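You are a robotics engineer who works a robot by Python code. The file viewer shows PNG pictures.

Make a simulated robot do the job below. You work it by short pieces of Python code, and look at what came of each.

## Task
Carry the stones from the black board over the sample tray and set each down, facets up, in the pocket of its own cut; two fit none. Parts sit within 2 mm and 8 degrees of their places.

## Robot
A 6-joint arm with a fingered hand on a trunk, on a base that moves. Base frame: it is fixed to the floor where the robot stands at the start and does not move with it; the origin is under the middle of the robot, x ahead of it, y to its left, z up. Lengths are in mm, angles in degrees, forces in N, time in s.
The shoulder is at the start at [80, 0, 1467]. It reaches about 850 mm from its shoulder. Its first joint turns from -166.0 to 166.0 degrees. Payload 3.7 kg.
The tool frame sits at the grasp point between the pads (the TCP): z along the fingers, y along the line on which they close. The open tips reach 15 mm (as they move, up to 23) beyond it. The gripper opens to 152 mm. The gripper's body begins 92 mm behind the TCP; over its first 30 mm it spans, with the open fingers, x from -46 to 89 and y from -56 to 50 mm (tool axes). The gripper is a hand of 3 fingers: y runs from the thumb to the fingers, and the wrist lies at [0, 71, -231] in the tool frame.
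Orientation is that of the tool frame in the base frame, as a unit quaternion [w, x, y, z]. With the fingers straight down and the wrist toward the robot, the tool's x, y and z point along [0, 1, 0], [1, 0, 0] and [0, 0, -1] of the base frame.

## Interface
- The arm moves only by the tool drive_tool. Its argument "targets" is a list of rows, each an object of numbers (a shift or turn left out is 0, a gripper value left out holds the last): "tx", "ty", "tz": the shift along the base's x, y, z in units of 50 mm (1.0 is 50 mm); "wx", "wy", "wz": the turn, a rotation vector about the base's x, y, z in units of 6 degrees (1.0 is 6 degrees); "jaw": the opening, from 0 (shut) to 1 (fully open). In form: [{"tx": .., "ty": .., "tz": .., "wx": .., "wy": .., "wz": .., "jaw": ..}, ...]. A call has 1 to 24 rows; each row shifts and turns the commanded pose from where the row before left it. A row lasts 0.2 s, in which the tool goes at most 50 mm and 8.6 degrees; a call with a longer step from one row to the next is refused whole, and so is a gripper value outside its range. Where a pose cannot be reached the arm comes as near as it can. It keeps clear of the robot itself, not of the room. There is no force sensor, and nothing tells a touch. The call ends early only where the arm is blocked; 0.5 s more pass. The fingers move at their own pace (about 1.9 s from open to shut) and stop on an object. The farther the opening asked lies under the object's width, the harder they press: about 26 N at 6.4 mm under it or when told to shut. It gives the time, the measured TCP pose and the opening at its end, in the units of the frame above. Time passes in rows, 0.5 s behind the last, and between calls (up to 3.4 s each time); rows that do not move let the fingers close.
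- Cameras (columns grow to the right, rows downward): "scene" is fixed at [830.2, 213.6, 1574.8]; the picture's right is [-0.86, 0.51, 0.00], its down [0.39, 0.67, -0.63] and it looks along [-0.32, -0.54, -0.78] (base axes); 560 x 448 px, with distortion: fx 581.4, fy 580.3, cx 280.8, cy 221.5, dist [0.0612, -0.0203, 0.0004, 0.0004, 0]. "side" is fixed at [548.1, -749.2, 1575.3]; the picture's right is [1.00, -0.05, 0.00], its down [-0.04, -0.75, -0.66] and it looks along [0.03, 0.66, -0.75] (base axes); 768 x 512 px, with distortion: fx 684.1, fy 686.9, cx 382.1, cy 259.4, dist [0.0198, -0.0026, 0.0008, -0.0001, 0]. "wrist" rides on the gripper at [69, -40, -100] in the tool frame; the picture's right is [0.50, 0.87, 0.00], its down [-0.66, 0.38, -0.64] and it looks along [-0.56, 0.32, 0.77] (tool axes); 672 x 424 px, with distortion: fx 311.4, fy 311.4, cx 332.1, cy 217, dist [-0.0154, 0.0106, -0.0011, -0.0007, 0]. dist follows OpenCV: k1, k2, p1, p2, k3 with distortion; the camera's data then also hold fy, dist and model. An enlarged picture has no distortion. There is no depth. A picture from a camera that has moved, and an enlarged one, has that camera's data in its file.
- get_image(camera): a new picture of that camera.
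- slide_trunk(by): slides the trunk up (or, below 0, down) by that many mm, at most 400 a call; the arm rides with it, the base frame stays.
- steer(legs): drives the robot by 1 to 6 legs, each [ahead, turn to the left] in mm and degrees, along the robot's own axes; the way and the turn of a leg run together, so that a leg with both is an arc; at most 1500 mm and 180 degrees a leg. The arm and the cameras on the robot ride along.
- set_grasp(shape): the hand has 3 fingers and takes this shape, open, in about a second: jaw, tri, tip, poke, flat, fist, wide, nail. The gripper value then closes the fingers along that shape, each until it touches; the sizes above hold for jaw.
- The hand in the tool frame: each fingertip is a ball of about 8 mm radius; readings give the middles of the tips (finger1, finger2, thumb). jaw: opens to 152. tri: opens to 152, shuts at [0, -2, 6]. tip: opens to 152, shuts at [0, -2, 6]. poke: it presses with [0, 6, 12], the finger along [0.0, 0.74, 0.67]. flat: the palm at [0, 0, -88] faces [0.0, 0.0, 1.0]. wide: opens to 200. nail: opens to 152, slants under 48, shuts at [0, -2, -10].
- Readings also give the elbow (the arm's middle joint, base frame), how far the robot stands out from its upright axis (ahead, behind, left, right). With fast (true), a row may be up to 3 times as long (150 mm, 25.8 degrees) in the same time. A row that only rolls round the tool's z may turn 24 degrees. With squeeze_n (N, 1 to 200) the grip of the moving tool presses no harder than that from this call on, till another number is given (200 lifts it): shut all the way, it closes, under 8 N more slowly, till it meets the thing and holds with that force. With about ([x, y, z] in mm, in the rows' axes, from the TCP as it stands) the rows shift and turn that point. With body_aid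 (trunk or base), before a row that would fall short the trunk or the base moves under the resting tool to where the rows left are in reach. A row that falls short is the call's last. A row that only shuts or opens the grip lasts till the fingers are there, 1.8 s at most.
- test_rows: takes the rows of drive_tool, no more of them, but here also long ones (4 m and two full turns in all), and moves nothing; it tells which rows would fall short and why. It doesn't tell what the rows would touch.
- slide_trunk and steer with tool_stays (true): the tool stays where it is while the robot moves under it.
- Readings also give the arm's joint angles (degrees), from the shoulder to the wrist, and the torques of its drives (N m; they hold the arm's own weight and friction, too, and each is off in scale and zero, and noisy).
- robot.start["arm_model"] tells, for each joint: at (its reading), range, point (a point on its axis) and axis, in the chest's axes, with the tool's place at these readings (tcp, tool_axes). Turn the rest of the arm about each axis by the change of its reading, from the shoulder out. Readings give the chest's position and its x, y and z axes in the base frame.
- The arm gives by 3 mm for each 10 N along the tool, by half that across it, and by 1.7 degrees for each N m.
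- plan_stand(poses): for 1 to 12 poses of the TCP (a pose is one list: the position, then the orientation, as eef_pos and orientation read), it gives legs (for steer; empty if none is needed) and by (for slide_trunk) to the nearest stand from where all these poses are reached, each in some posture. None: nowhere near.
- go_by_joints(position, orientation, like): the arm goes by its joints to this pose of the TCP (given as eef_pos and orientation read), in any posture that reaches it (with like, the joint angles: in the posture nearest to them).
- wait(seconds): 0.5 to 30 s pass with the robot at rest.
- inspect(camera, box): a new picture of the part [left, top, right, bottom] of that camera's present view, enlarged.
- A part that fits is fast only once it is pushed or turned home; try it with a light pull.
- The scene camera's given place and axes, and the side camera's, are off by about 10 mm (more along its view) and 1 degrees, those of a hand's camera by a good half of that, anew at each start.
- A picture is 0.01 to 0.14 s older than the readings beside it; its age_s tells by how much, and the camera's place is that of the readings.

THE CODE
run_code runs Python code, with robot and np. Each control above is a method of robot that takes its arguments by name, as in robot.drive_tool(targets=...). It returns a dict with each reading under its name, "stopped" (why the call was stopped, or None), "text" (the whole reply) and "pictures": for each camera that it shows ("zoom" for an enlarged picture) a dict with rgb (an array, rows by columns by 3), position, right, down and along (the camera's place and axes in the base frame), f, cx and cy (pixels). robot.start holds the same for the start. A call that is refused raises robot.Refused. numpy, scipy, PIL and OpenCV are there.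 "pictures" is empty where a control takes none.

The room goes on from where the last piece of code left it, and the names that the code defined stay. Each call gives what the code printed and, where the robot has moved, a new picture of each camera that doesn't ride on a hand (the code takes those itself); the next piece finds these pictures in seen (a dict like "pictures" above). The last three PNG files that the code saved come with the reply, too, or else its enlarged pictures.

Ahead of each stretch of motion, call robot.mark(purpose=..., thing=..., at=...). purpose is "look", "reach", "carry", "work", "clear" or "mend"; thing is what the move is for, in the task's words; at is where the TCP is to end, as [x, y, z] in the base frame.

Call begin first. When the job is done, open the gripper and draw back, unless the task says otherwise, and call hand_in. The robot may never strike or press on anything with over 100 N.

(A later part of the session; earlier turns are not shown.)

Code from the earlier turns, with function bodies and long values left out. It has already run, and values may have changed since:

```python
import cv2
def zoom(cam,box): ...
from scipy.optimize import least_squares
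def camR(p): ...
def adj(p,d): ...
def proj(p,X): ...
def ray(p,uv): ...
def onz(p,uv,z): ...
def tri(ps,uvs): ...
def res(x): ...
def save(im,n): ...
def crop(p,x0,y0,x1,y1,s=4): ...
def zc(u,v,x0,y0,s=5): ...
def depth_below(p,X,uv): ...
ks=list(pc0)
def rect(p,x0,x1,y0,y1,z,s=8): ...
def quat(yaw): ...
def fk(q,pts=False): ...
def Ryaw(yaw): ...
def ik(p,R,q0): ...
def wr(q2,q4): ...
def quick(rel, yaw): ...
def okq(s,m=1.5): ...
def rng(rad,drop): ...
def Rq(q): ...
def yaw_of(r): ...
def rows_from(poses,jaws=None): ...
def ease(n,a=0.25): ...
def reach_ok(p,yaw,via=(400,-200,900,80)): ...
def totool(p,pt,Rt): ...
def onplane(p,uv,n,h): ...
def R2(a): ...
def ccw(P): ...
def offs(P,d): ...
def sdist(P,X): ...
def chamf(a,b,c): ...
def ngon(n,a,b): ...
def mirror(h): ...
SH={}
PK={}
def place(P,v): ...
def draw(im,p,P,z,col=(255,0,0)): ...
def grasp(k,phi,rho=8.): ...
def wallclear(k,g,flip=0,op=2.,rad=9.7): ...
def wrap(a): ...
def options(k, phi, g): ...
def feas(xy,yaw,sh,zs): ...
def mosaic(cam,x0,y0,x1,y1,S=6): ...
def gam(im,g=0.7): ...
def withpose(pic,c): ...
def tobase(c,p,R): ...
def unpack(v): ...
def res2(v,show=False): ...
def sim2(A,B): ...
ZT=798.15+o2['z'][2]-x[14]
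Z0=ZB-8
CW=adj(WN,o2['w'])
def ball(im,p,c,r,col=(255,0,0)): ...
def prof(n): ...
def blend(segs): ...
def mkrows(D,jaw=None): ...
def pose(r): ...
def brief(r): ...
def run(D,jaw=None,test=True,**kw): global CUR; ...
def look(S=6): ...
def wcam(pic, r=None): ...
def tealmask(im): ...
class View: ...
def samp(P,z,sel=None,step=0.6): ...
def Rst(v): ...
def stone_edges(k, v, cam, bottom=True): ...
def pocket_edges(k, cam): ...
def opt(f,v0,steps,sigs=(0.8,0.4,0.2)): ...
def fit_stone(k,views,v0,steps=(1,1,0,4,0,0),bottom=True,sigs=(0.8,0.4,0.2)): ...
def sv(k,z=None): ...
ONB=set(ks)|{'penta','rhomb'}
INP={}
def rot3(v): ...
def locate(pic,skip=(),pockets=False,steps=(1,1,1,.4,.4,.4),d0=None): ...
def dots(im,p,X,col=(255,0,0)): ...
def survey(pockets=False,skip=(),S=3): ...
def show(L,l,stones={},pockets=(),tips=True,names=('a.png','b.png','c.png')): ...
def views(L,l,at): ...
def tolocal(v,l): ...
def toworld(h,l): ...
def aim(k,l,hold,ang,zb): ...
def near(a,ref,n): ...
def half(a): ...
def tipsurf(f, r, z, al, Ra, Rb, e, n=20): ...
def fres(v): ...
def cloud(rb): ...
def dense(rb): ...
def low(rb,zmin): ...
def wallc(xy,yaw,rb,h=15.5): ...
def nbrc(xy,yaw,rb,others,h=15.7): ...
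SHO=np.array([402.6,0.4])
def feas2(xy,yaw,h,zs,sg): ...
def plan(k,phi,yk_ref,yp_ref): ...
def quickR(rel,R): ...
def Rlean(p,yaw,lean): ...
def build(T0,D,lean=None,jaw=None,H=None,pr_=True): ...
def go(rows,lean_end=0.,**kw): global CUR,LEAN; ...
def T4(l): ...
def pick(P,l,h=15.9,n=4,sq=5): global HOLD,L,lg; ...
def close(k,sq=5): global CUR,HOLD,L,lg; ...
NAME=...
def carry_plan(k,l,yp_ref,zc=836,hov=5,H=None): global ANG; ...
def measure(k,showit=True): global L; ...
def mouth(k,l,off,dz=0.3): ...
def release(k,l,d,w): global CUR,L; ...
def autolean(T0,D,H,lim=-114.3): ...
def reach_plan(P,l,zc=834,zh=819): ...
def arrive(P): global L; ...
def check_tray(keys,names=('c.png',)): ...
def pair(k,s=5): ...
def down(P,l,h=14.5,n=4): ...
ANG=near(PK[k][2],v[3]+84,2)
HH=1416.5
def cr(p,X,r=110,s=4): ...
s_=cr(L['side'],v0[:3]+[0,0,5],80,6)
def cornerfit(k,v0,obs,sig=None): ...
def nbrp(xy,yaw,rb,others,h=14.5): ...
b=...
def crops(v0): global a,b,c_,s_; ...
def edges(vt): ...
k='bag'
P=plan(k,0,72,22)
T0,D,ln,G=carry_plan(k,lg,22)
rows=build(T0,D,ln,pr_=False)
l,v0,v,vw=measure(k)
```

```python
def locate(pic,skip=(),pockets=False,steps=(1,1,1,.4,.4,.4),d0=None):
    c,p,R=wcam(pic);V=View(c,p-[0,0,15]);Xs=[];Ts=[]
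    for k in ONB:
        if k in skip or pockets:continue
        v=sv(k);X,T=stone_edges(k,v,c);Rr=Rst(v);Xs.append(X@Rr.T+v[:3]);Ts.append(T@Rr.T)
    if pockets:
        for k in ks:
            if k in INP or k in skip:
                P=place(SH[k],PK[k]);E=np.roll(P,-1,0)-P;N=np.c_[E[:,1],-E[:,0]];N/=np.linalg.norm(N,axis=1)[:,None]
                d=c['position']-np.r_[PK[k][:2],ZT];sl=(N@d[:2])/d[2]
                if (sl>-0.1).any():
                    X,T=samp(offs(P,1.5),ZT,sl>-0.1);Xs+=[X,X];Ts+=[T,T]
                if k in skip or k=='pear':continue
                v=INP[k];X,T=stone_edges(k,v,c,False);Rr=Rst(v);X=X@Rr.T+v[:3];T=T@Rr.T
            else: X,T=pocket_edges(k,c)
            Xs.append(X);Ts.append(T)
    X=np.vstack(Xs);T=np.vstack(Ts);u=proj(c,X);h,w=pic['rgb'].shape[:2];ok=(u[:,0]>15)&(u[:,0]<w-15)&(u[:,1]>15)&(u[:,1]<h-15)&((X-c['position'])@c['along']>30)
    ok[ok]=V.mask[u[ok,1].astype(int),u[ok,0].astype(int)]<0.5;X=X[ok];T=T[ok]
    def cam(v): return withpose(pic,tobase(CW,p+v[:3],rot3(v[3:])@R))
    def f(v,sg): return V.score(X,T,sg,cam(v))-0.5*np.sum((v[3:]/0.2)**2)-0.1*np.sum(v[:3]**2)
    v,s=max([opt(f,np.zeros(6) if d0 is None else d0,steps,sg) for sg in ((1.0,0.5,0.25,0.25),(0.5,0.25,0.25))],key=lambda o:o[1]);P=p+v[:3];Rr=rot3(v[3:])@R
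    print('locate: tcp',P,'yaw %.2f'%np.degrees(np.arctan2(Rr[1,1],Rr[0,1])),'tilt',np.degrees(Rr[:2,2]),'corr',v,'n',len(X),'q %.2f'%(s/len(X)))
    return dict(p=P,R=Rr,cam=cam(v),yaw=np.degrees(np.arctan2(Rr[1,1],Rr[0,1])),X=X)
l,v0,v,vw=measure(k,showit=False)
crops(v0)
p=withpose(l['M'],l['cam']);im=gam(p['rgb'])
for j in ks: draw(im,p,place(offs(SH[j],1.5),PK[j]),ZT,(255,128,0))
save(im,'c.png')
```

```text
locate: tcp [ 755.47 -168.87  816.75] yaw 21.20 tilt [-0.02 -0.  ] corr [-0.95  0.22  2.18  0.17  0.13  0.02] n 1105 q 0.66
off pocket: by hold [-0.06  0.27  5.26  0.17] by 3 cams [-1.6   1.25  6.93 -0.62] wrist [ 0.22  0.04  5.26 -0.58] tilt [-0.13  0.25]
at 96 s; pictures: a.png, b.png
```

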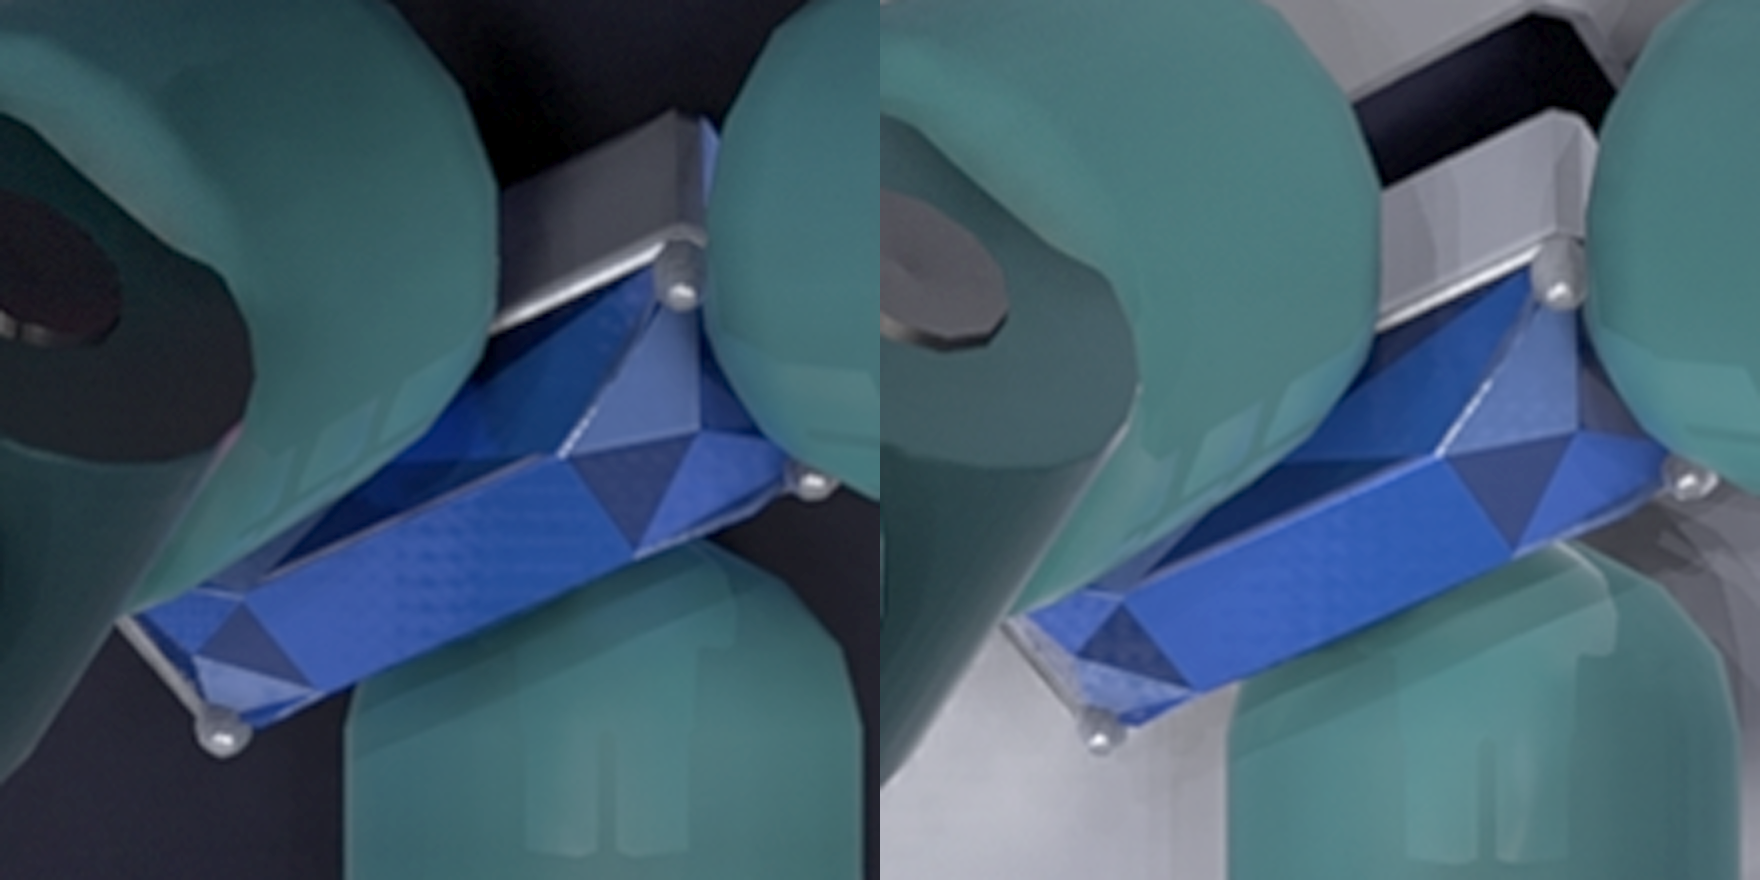

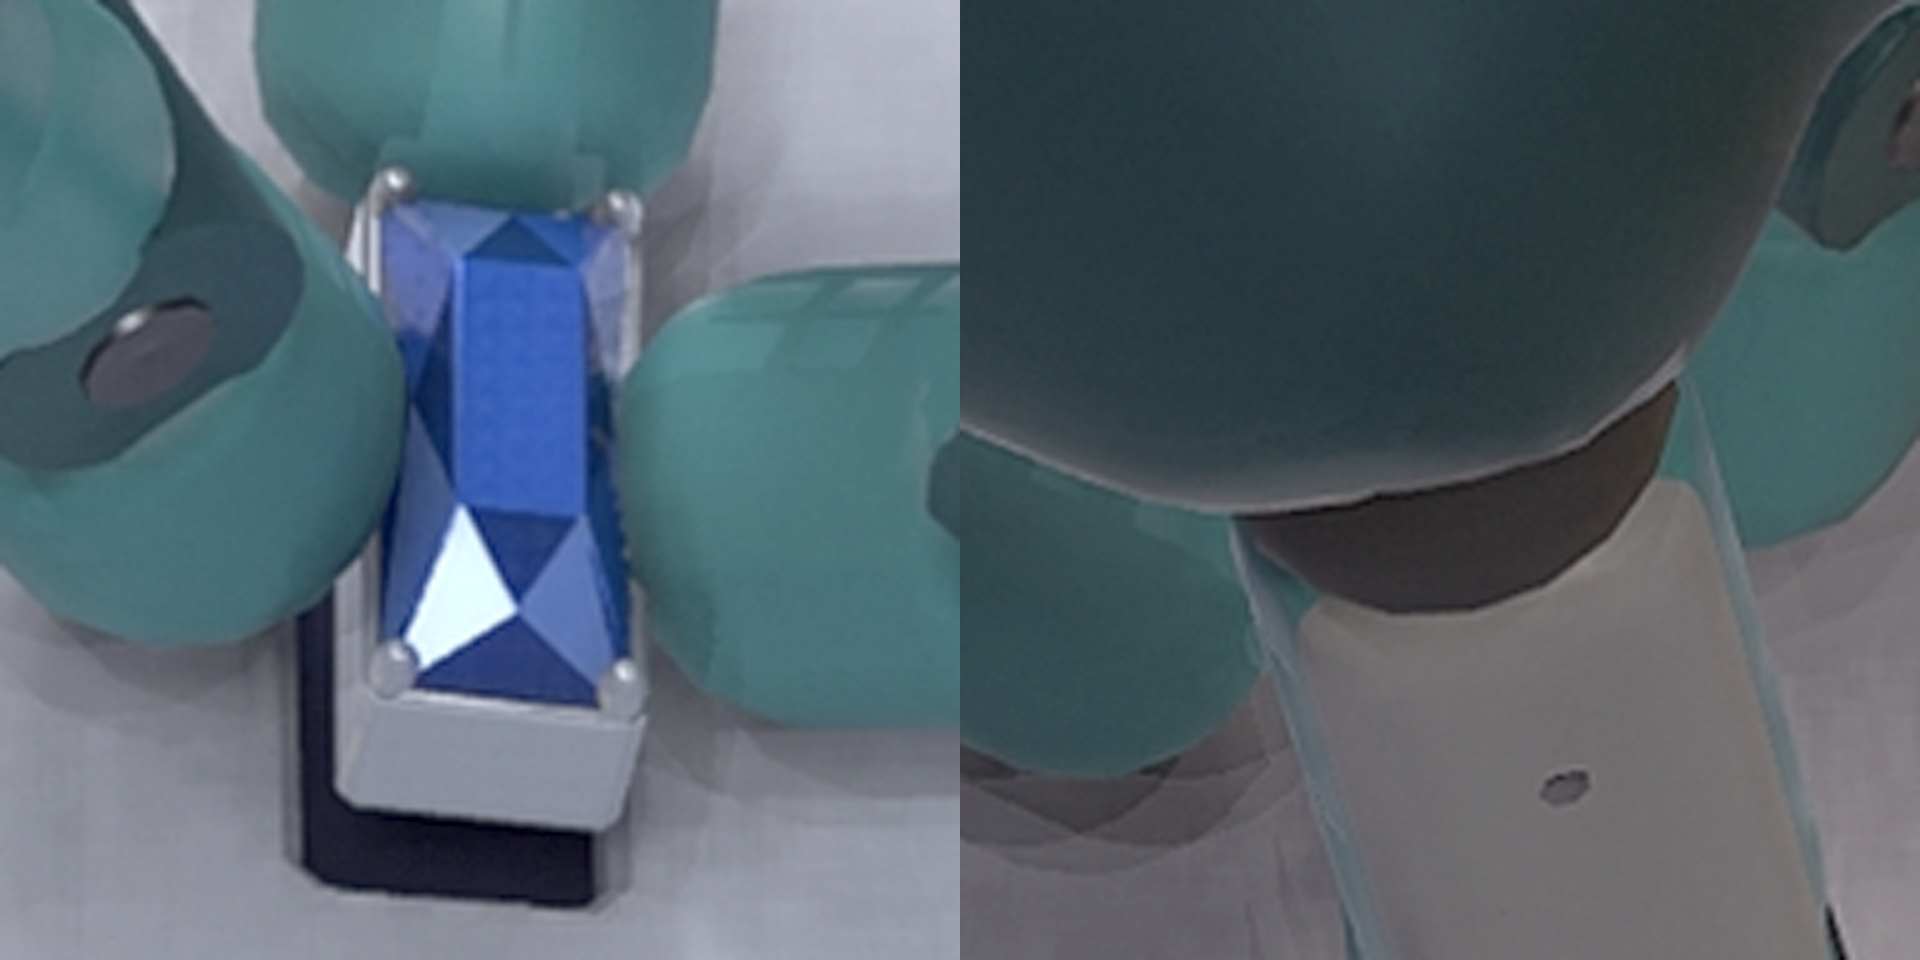

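```python
tg=np.r_[PK[k][:2],ZT,ANG,0,0]
def cornerfit2(k,v0,obs,free=(0,1,2,3)):
    V3=np.vstack([np.c_[SH[k],np.full(len(SH[k]),h)] for h in (0,8)]);W=V3@Rst(v0).T+v0[:3];items=[];free=list(free)
    for p,uv,top in obs:
        idx=np.where((V3[:,2]>1)==bool(top))[0];u=proj(p,W[idx]);j=idx[np.argmin(np.linalg.norm(u-uv,axis=1))];sc=p['f']/np.linalg.norm(W[j]-p['position']);items.append((p,np.array(uv,float),j,sc))
    def full(x): v=v0.copy();v[free]=x;return v
    def r(x): v=full(x);Wv=V3@Rst(v).T+v[:3];return np.concatenate([(proj(p,Wv[j])[0]-uv)/sc for p,uv,j,sc in items])
    s=least_squares(r,v0[free]);print('idx',[int(i[2]) for i in items],'res',s.fun.round(2));return full(s.x)
obs=[(b,(672,110),0),(b,(705,120),0),(b,(672,232),1),(s_,(335,790),0),(s_,(352,806),0),(s_,(605,830),0),(s_,(624,820),0)]
vt=cornerfit2(k,v0,obs);print(vt-tg)
ims=[]
for p in (b,s_):
    im=gam(p['rgb']);draw(im,p,place(offs(SH[k],1.5),PK[k]),ZT,(255,128,0))
    for vv,cols in ((vt,((255,0,0),(0,255,0))),):
      for h,col in zip((8,0),cols):
        X=np.c_[SH[k],np.full(len(SH[k]),h)]@Rst(vv).T+vv[:3];cv2.polylines(im,[np.round(proj(p,X)*16).astype(np.int32)],True,col,1,cv2.LINE_AA,4)
    ims.append(im[:880])
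save(np.hstack(ims),'a.png')
p=withpose(l['M'],l['cam']);im=gam(p['rgb'])
for j in ks: draw(im,p,place(offs(SH[j],1.5),PK[j]),ZT,(255,128,0))
save(im,'b.png')
```

```text
idx [5, 4, 13, 6, 7, 0, 1] res [-0.02  0.13 -0.18  0.01  0.19 -0.15  0.04 -0.04  0.09 -0.02 -0.04  0.08 -0.07 -0.04]
[ 0.51 -0.18  4.8  -1.39 -0.13  0.25]
at 96 s; pictures: a.png
```

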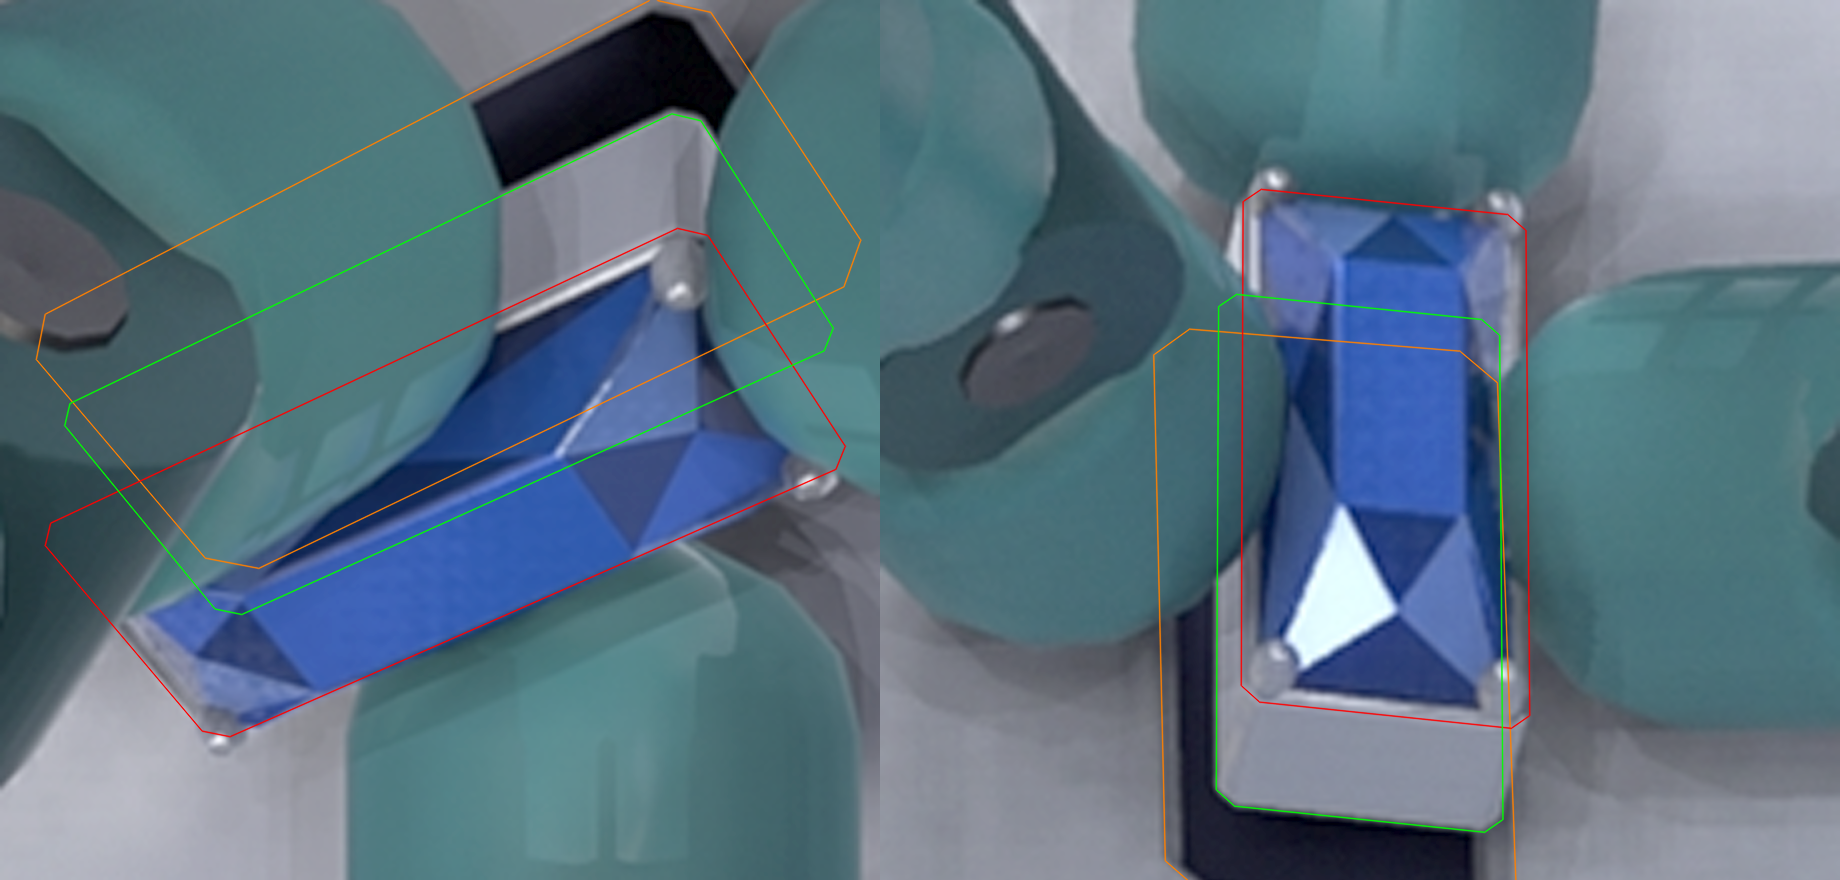

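```python
l,v0,v,vw=mouth(k,l,[0.3,0.0,4.9,-1.1],dz=0.9)
```

```text
move [-0.3 -0.  -4.   1.1]
q6 min -109.0 q7 42..43 q2 min 28.3 slack min 28.9
t 96.9 pose [ 755.2  -167.4   814.6    22.17] tilt [ 0.03 -0.16] grip 14.0 [[11.2, 6.8, 6.0], [-12.9, 8.2, 4.9], [0.3, -14.2, 5.7]] chest [322.5, 0.7, 1416.2] q [18.8, 28.4, 0.0, 49.5, -26.4, -108.3, -42.3] stopped None
locate: tcp [ 755.38 -169.01  813.44] yaw 22.21 tilt [-0.09  0.  ] corr [-1.07 -0.09  1.22  0.15  0.17  0.  ] n 1125 q 0.66
off pocket: by hold [-0.03  0.11  1.94  1.19] by 3 cams [-1.87  0.36  4.2   0.16] wrist [ 0.27  0.07  1.94 -0.03] tilt [-0.13  0.32]
moved [-0.09 -0.14 -3.31  1.01]
at 97 s; pictures: scene, side, a.png, b.png, c.png
```

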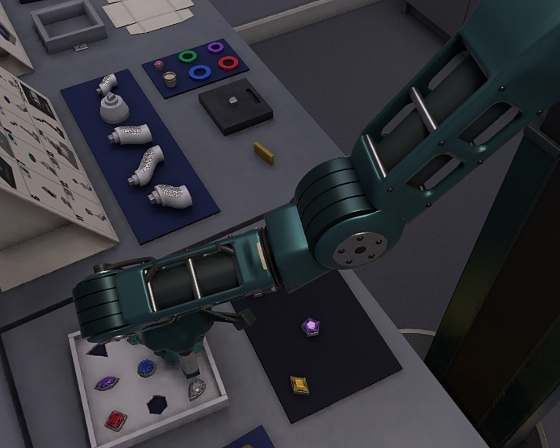

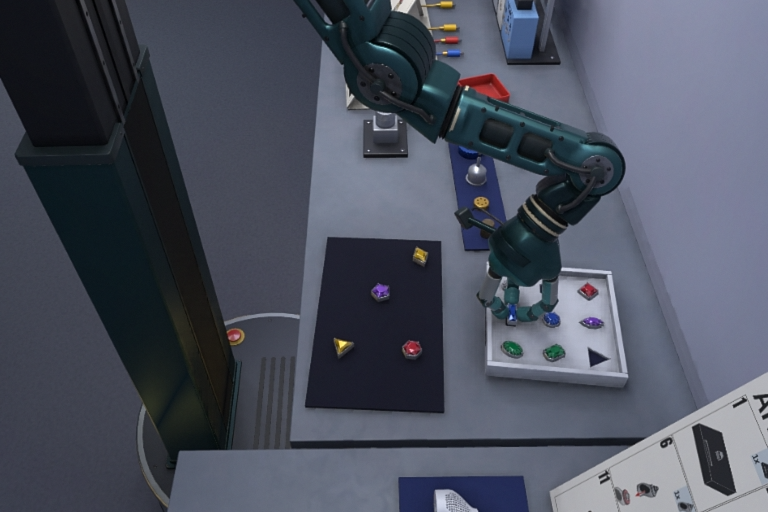

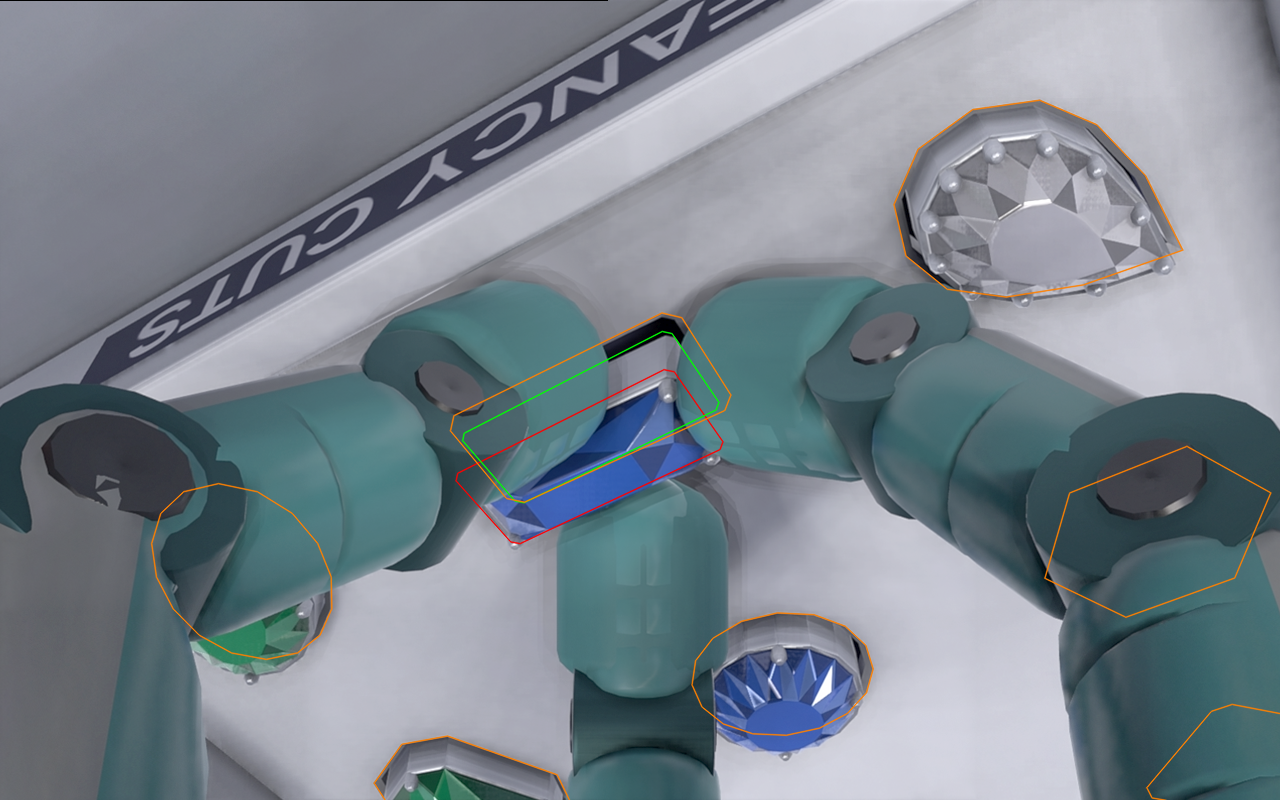

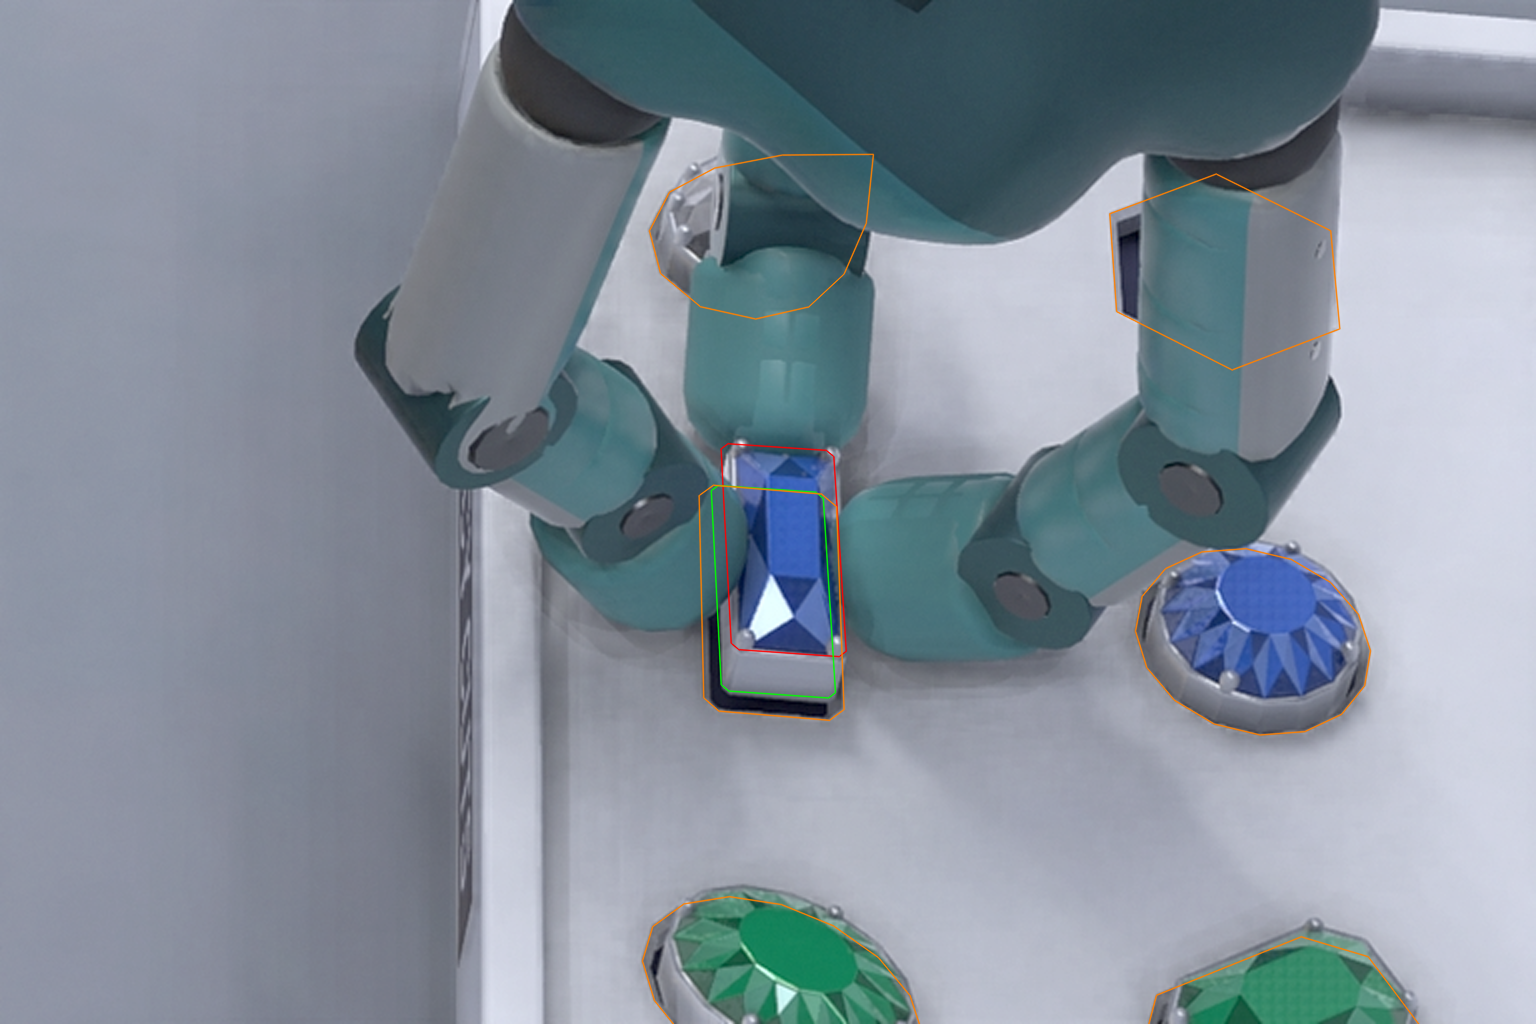

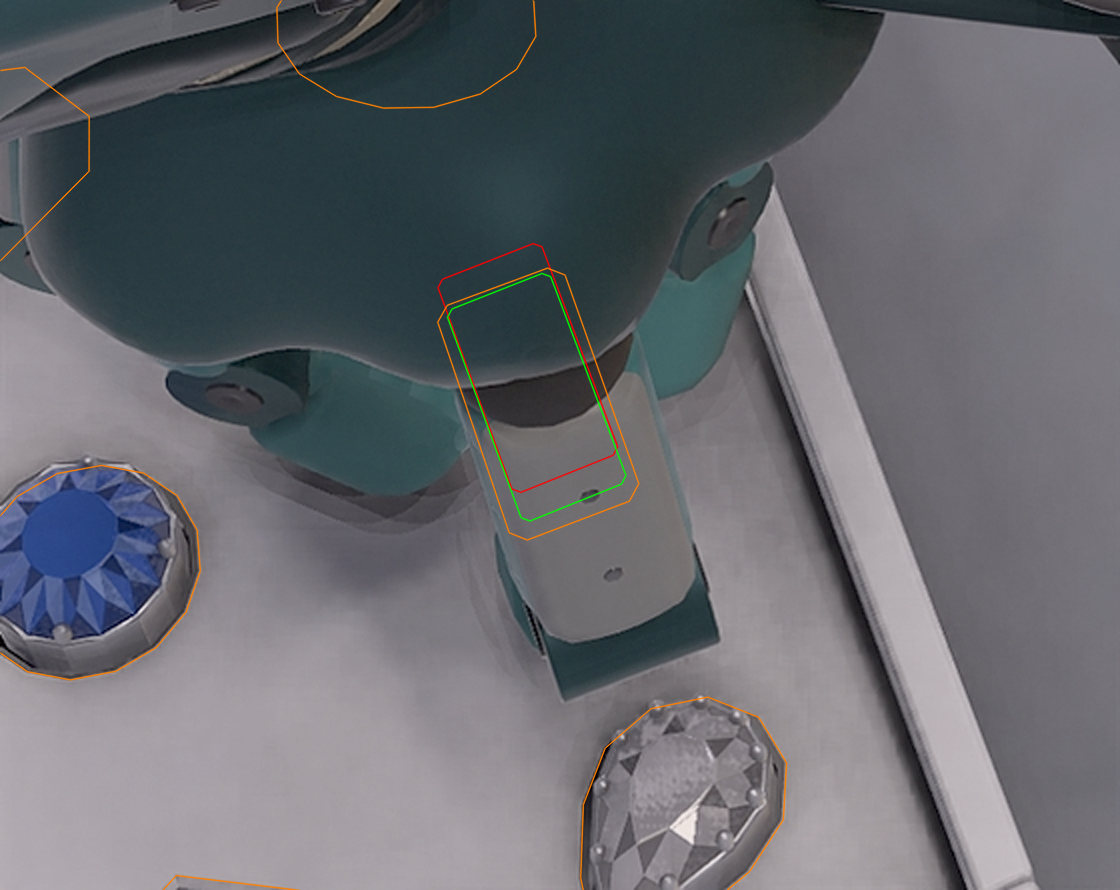

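```python
l=release(k,l,[-0.15,0.0,-1.7,0.0],22.0)
```

```text
t 98.8 pose [ 756.6  -169.2   812.1    22.17] tilt [ 0.03 -0.16] grip 24.5 [[15.4, 9.1, 6.1], [-17.9, 9.6, 6.6], [0.1, -18.8, 5.3]] chest [322.3, 0.8, 1416.2] q [18.9, 28.8, 0.0, 48.5, -26.3, -107.7, -42.1] stopped None
locate: tcp [ 756.14 -169.5   811.96] yaw 22.16 tilt [-0.01 -0.05] corr [-0.05 -0.16  0.78  0.    0.14  0.12] n 1204 q 0.68
stone off seat [ 0.41 -0.55 -0.07  0.44 -0.55  0.65] 165.30967110041442 hand moved [ 0.76 -0.5  -1.48 -0.05]
at 99 s; pictures: scene, side, a.png, b.png, c.png
```

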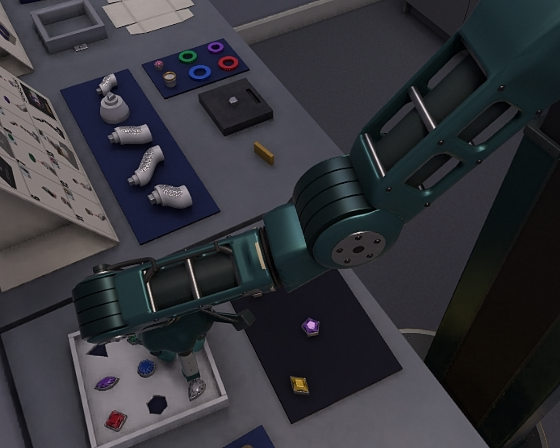

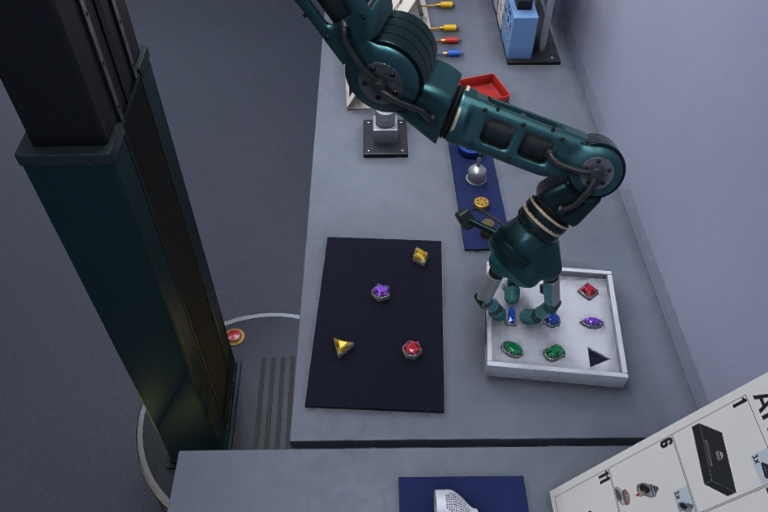

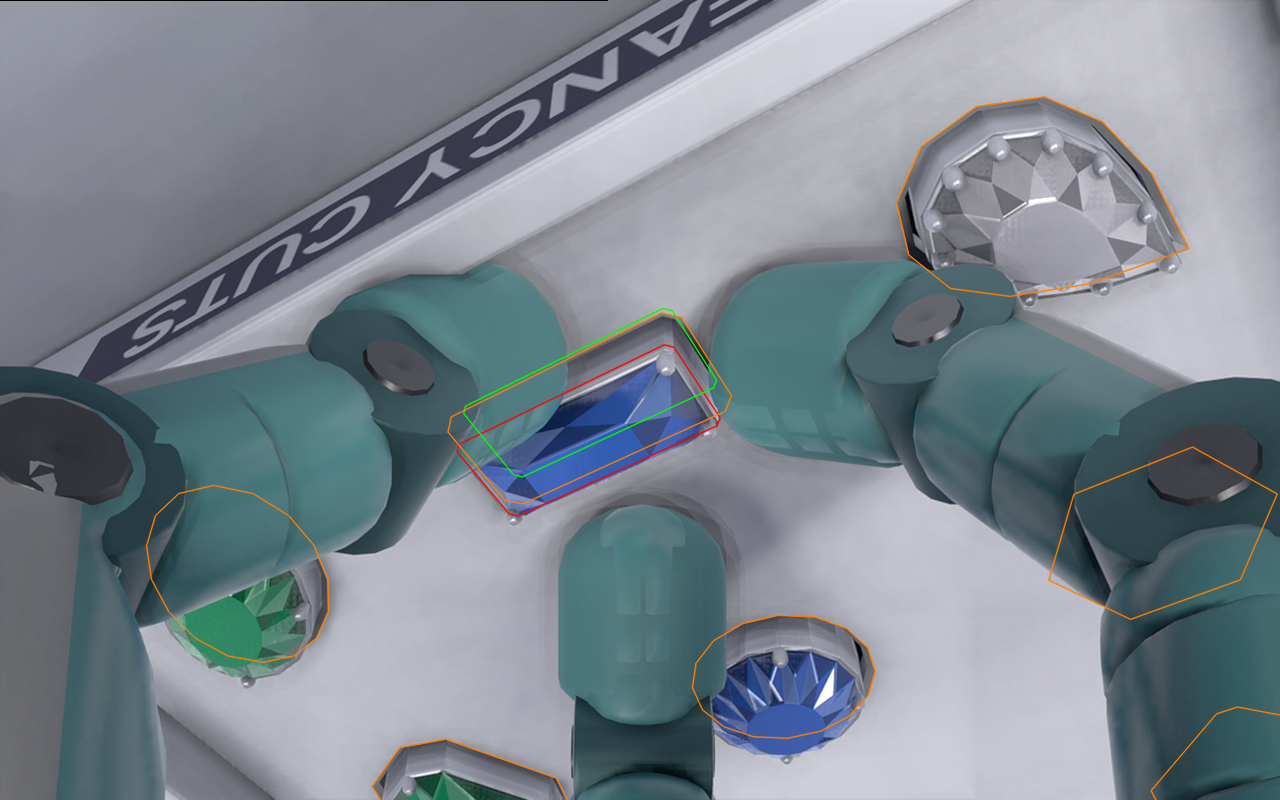

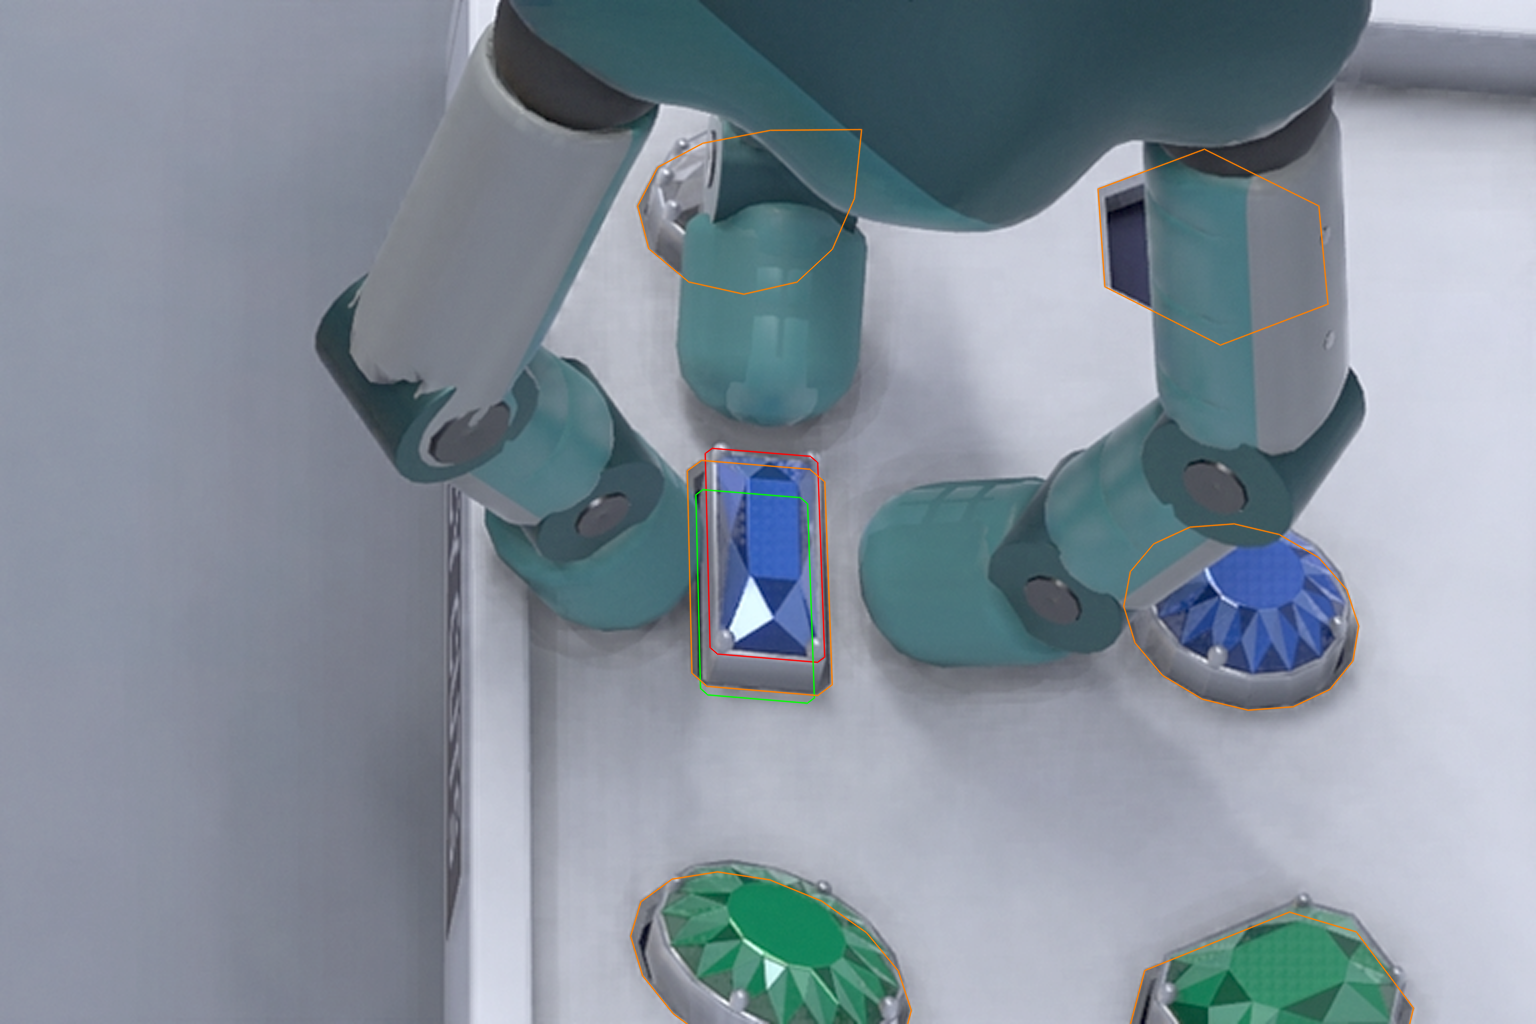

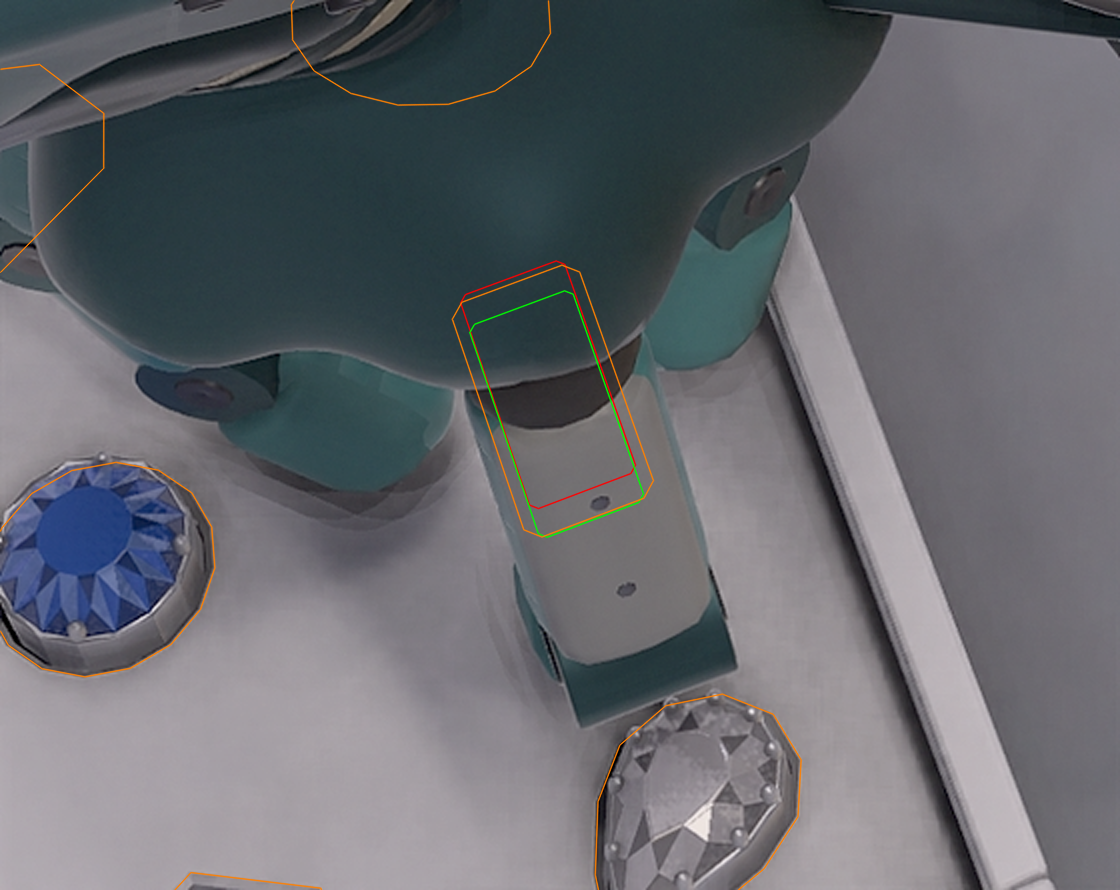

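```python
for phi in (62,65,68):
    P=plan('tri',phi,phi-48,phi+52); T0,D,ln,G=reach_plan(P,l); print(ln.round(1))
    D2=np.vstack([D,blend([(0,4,[0,0,Z0+14.5-819,0])])]); ln2=np.r_[ln,ln[-1]*np.array([.8,.5,.2,0])]
    rows=build(T0,D2,ln2,pr_=False); print(robot.test_rows(targets=rows)['text'][:30])
    print({a:round(float(b),1) for a,b in quickR(np.r_[P['b'],817]-np.r_[SHO,HH],Rlean(np.r_[P['b'],817],P['yp'],0)).items()})
print((T0+np.cumsum(D,0)).round(0))
```

```text
tri phi 62 yaw 14.4 -> 114.0 [ 516.8  -215.42] [ 857.5  -247.23] r 16.5 fr 4 ang [-2. -2. -2.] wall held [16.38  6.95  1.19] open [16.29  5.53 -1.36] nbr [(99, None), (99, None)]
rows 12 lean max 8.3 end 0.4 z near rim [815. 823. 831. 834. 834.]
[1.8 3.3 4.8 6.3 7.8 8.3 7.7 6.4 4.9 3.4 1.9 0.4]
q6 min -114.3 q7 43..69 q2 min -5.2 slack min 35.9
every row is in reach
fingerti
{'q2': 34.7, 'q4': 38.7, 'q6': -47.8, 'q7': 118.7, 'slack': 14.4}
tri phi 65 yaw 17.4 -> 117.0 [ 516.8  -215.42] [ 857.5  -247.23] r 16.5 fr 10 ang [-5. -5. -5.] wall held [15.41  8.17  1.78] open [15.16  6.89 -0.68] nbr [(99, None), (99, None)]
rows 12 lean max 7.5 end 0.0 z near rim [815. 823. 831. 834. 834.]
[1.3 2.8 4.3 5.8 7.3 7.5 6.7 5.2 3.7 2.2 0.7 0. ]
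q6 min -114.3 q7 43..71 q2 min -5.3 slack min 34.2
every row is in reach
fingerti
{'q2': 33.9, 'q4': 40.3, 'q6': -46.6, 'q7': 122.9, 'slack': 16.3}
tri phi 68 yaw 20.4 -> 120.0 [ 516.8  -215.42] [ 857.5  -247.23] r 16.6 fr 15 ang [-8. -8. -8.] wall held [14.34  9.25  2.3 ] open [13.94  8.12 -0.07] nbr [(99, None), (99, None)]
rows 12 lean max 6.7 end 0.0 z near rim [815. 823. 831. 834. 834.]
[0.7 2.2 3.7 5.2 6.7 6.6 5.5 4.  2.5 1.  0.  0. ]
q6 min -114.3 q7 43..74 q2 min -5.9 slack min 32.0
every row is in reach
fingerti
{'q2': 33.1, 'q4': 41.7, 'q6': -45.4, 'q7': 127.2, 'slack': 18.1}
[[ 756. -170.  815.   22.]
 [ 756. -170.  823.   22.]
 [ 747. -171.  831.   22.]
 [ 724. -176.  834.   22.]
 [ 695. -181.  834.   22.]
 [ 666. -187.  834.   22.]
 [ 636. -192.  834.   21.]
 [ 607. -198.  834.   21.]
 [ 578. -204.  832.   21.]
 [ 549. -209.  826.   21.]
 [ 526. -214.  821.   21.]
 [ 517. -215.  819.   20.]]
at 99 s; pictures: scene, side
```

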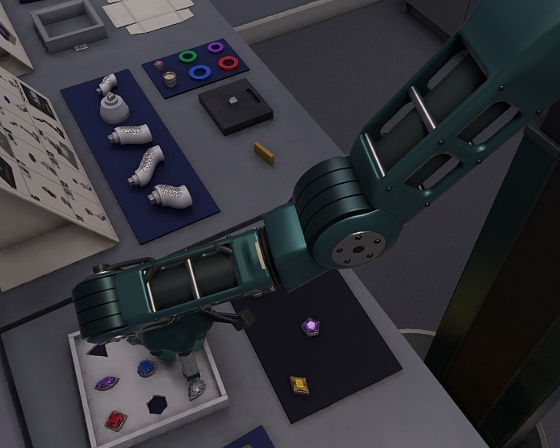

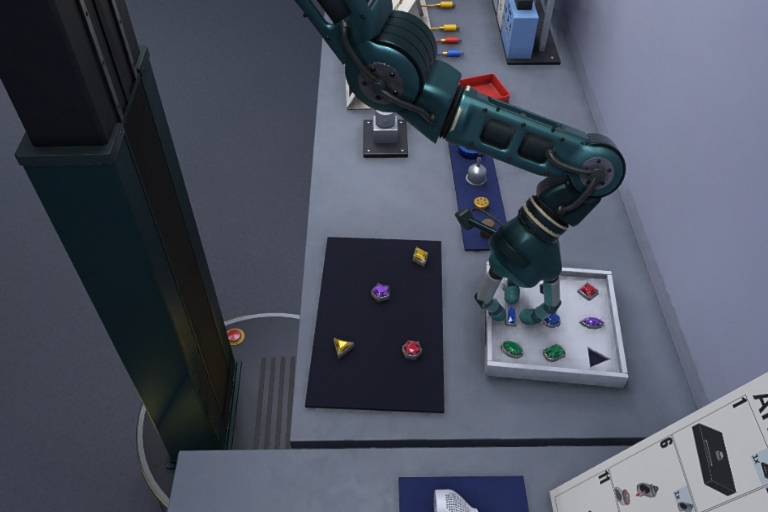

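```python
k='tri';P=plan(k,65,17,117); T0,D,ln,G=reach_plan(P,l); ln[0]=0;ln[1]=1.5;ln[2]=3.8
rows=build(T0,D,ln,{4:25.2},pr_=False)
robot.mark(purpose='reach',thing=NAME[k],at=[float(G[0]),float(G[1]),802.]); go(rows,ln[-1]); l=arrive(P); check_tray(['round','oval','square','emer','marq','bag'])
```

```text
tri phi 65 yaw 17.4 -> 117.0 [ 516.8  -215.42] [ 857.5  -247.23] r 16.5 fr 10 ang [-5. -5. -5.] wall held [15.41  8.17  1.78] open [15.16  6.89 -0.68] nbr [(99, None), (99, None)]
rows 12 lean max 7.5 end 0.0 z near rim [815. 823. 831. 834. 834.]
q6 min -114.3 q7 43..71 q2 min -5.3 slack min 29.5
t 101.7 pose [ 516.9  -213.6   818.6    17.57] tilt [ 0.28 -0.2 ] grip 25.0 [[17.6, 9.8, 6.3], [-17.7, 10.0, 7.0], [0.3, -21.2, 6.3]] chest [322.5, 0.6, 1416.2] q [47.0, -5.9, 0.0, 98.3, -37.5, -107.8, -71.3] stopped None
locate: tcp [ 516.07 -214.2   819.03] yaw 17.57 tilt [ 0.08 -0.2 ] corr [-0.38 -0.6   0.42 -0.01  0.24 -0.04] n 434 q 0.76
stone moved [ 0.01  0.07 -0.12] 322.322058218235 hand off [-0.73  1.22  0.03  0.12]
round off seat [-0.11 -0.49  0.17  0.49  0.21 -0.11] 176
oval off seat [ 0.62  0.42 -0.23 -1.24  2.18 -0.65] 183
square off seat [-0.07 -0.03  0.7  -0.02 -0.75 -0.37] 167
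emer off seat [-0.04  0.24  0.24  1.47 -0.2   0.74] 189
marq off seat [ 0.2  -0.11  0.04  1.94  0.66  0.93] 140
bag off seat [ 1.08 -0.59  0.3  -0.55 -0.99 -4.51] 280
at 102 s; pictures: scene, side, a.png, b.png, c.png
```

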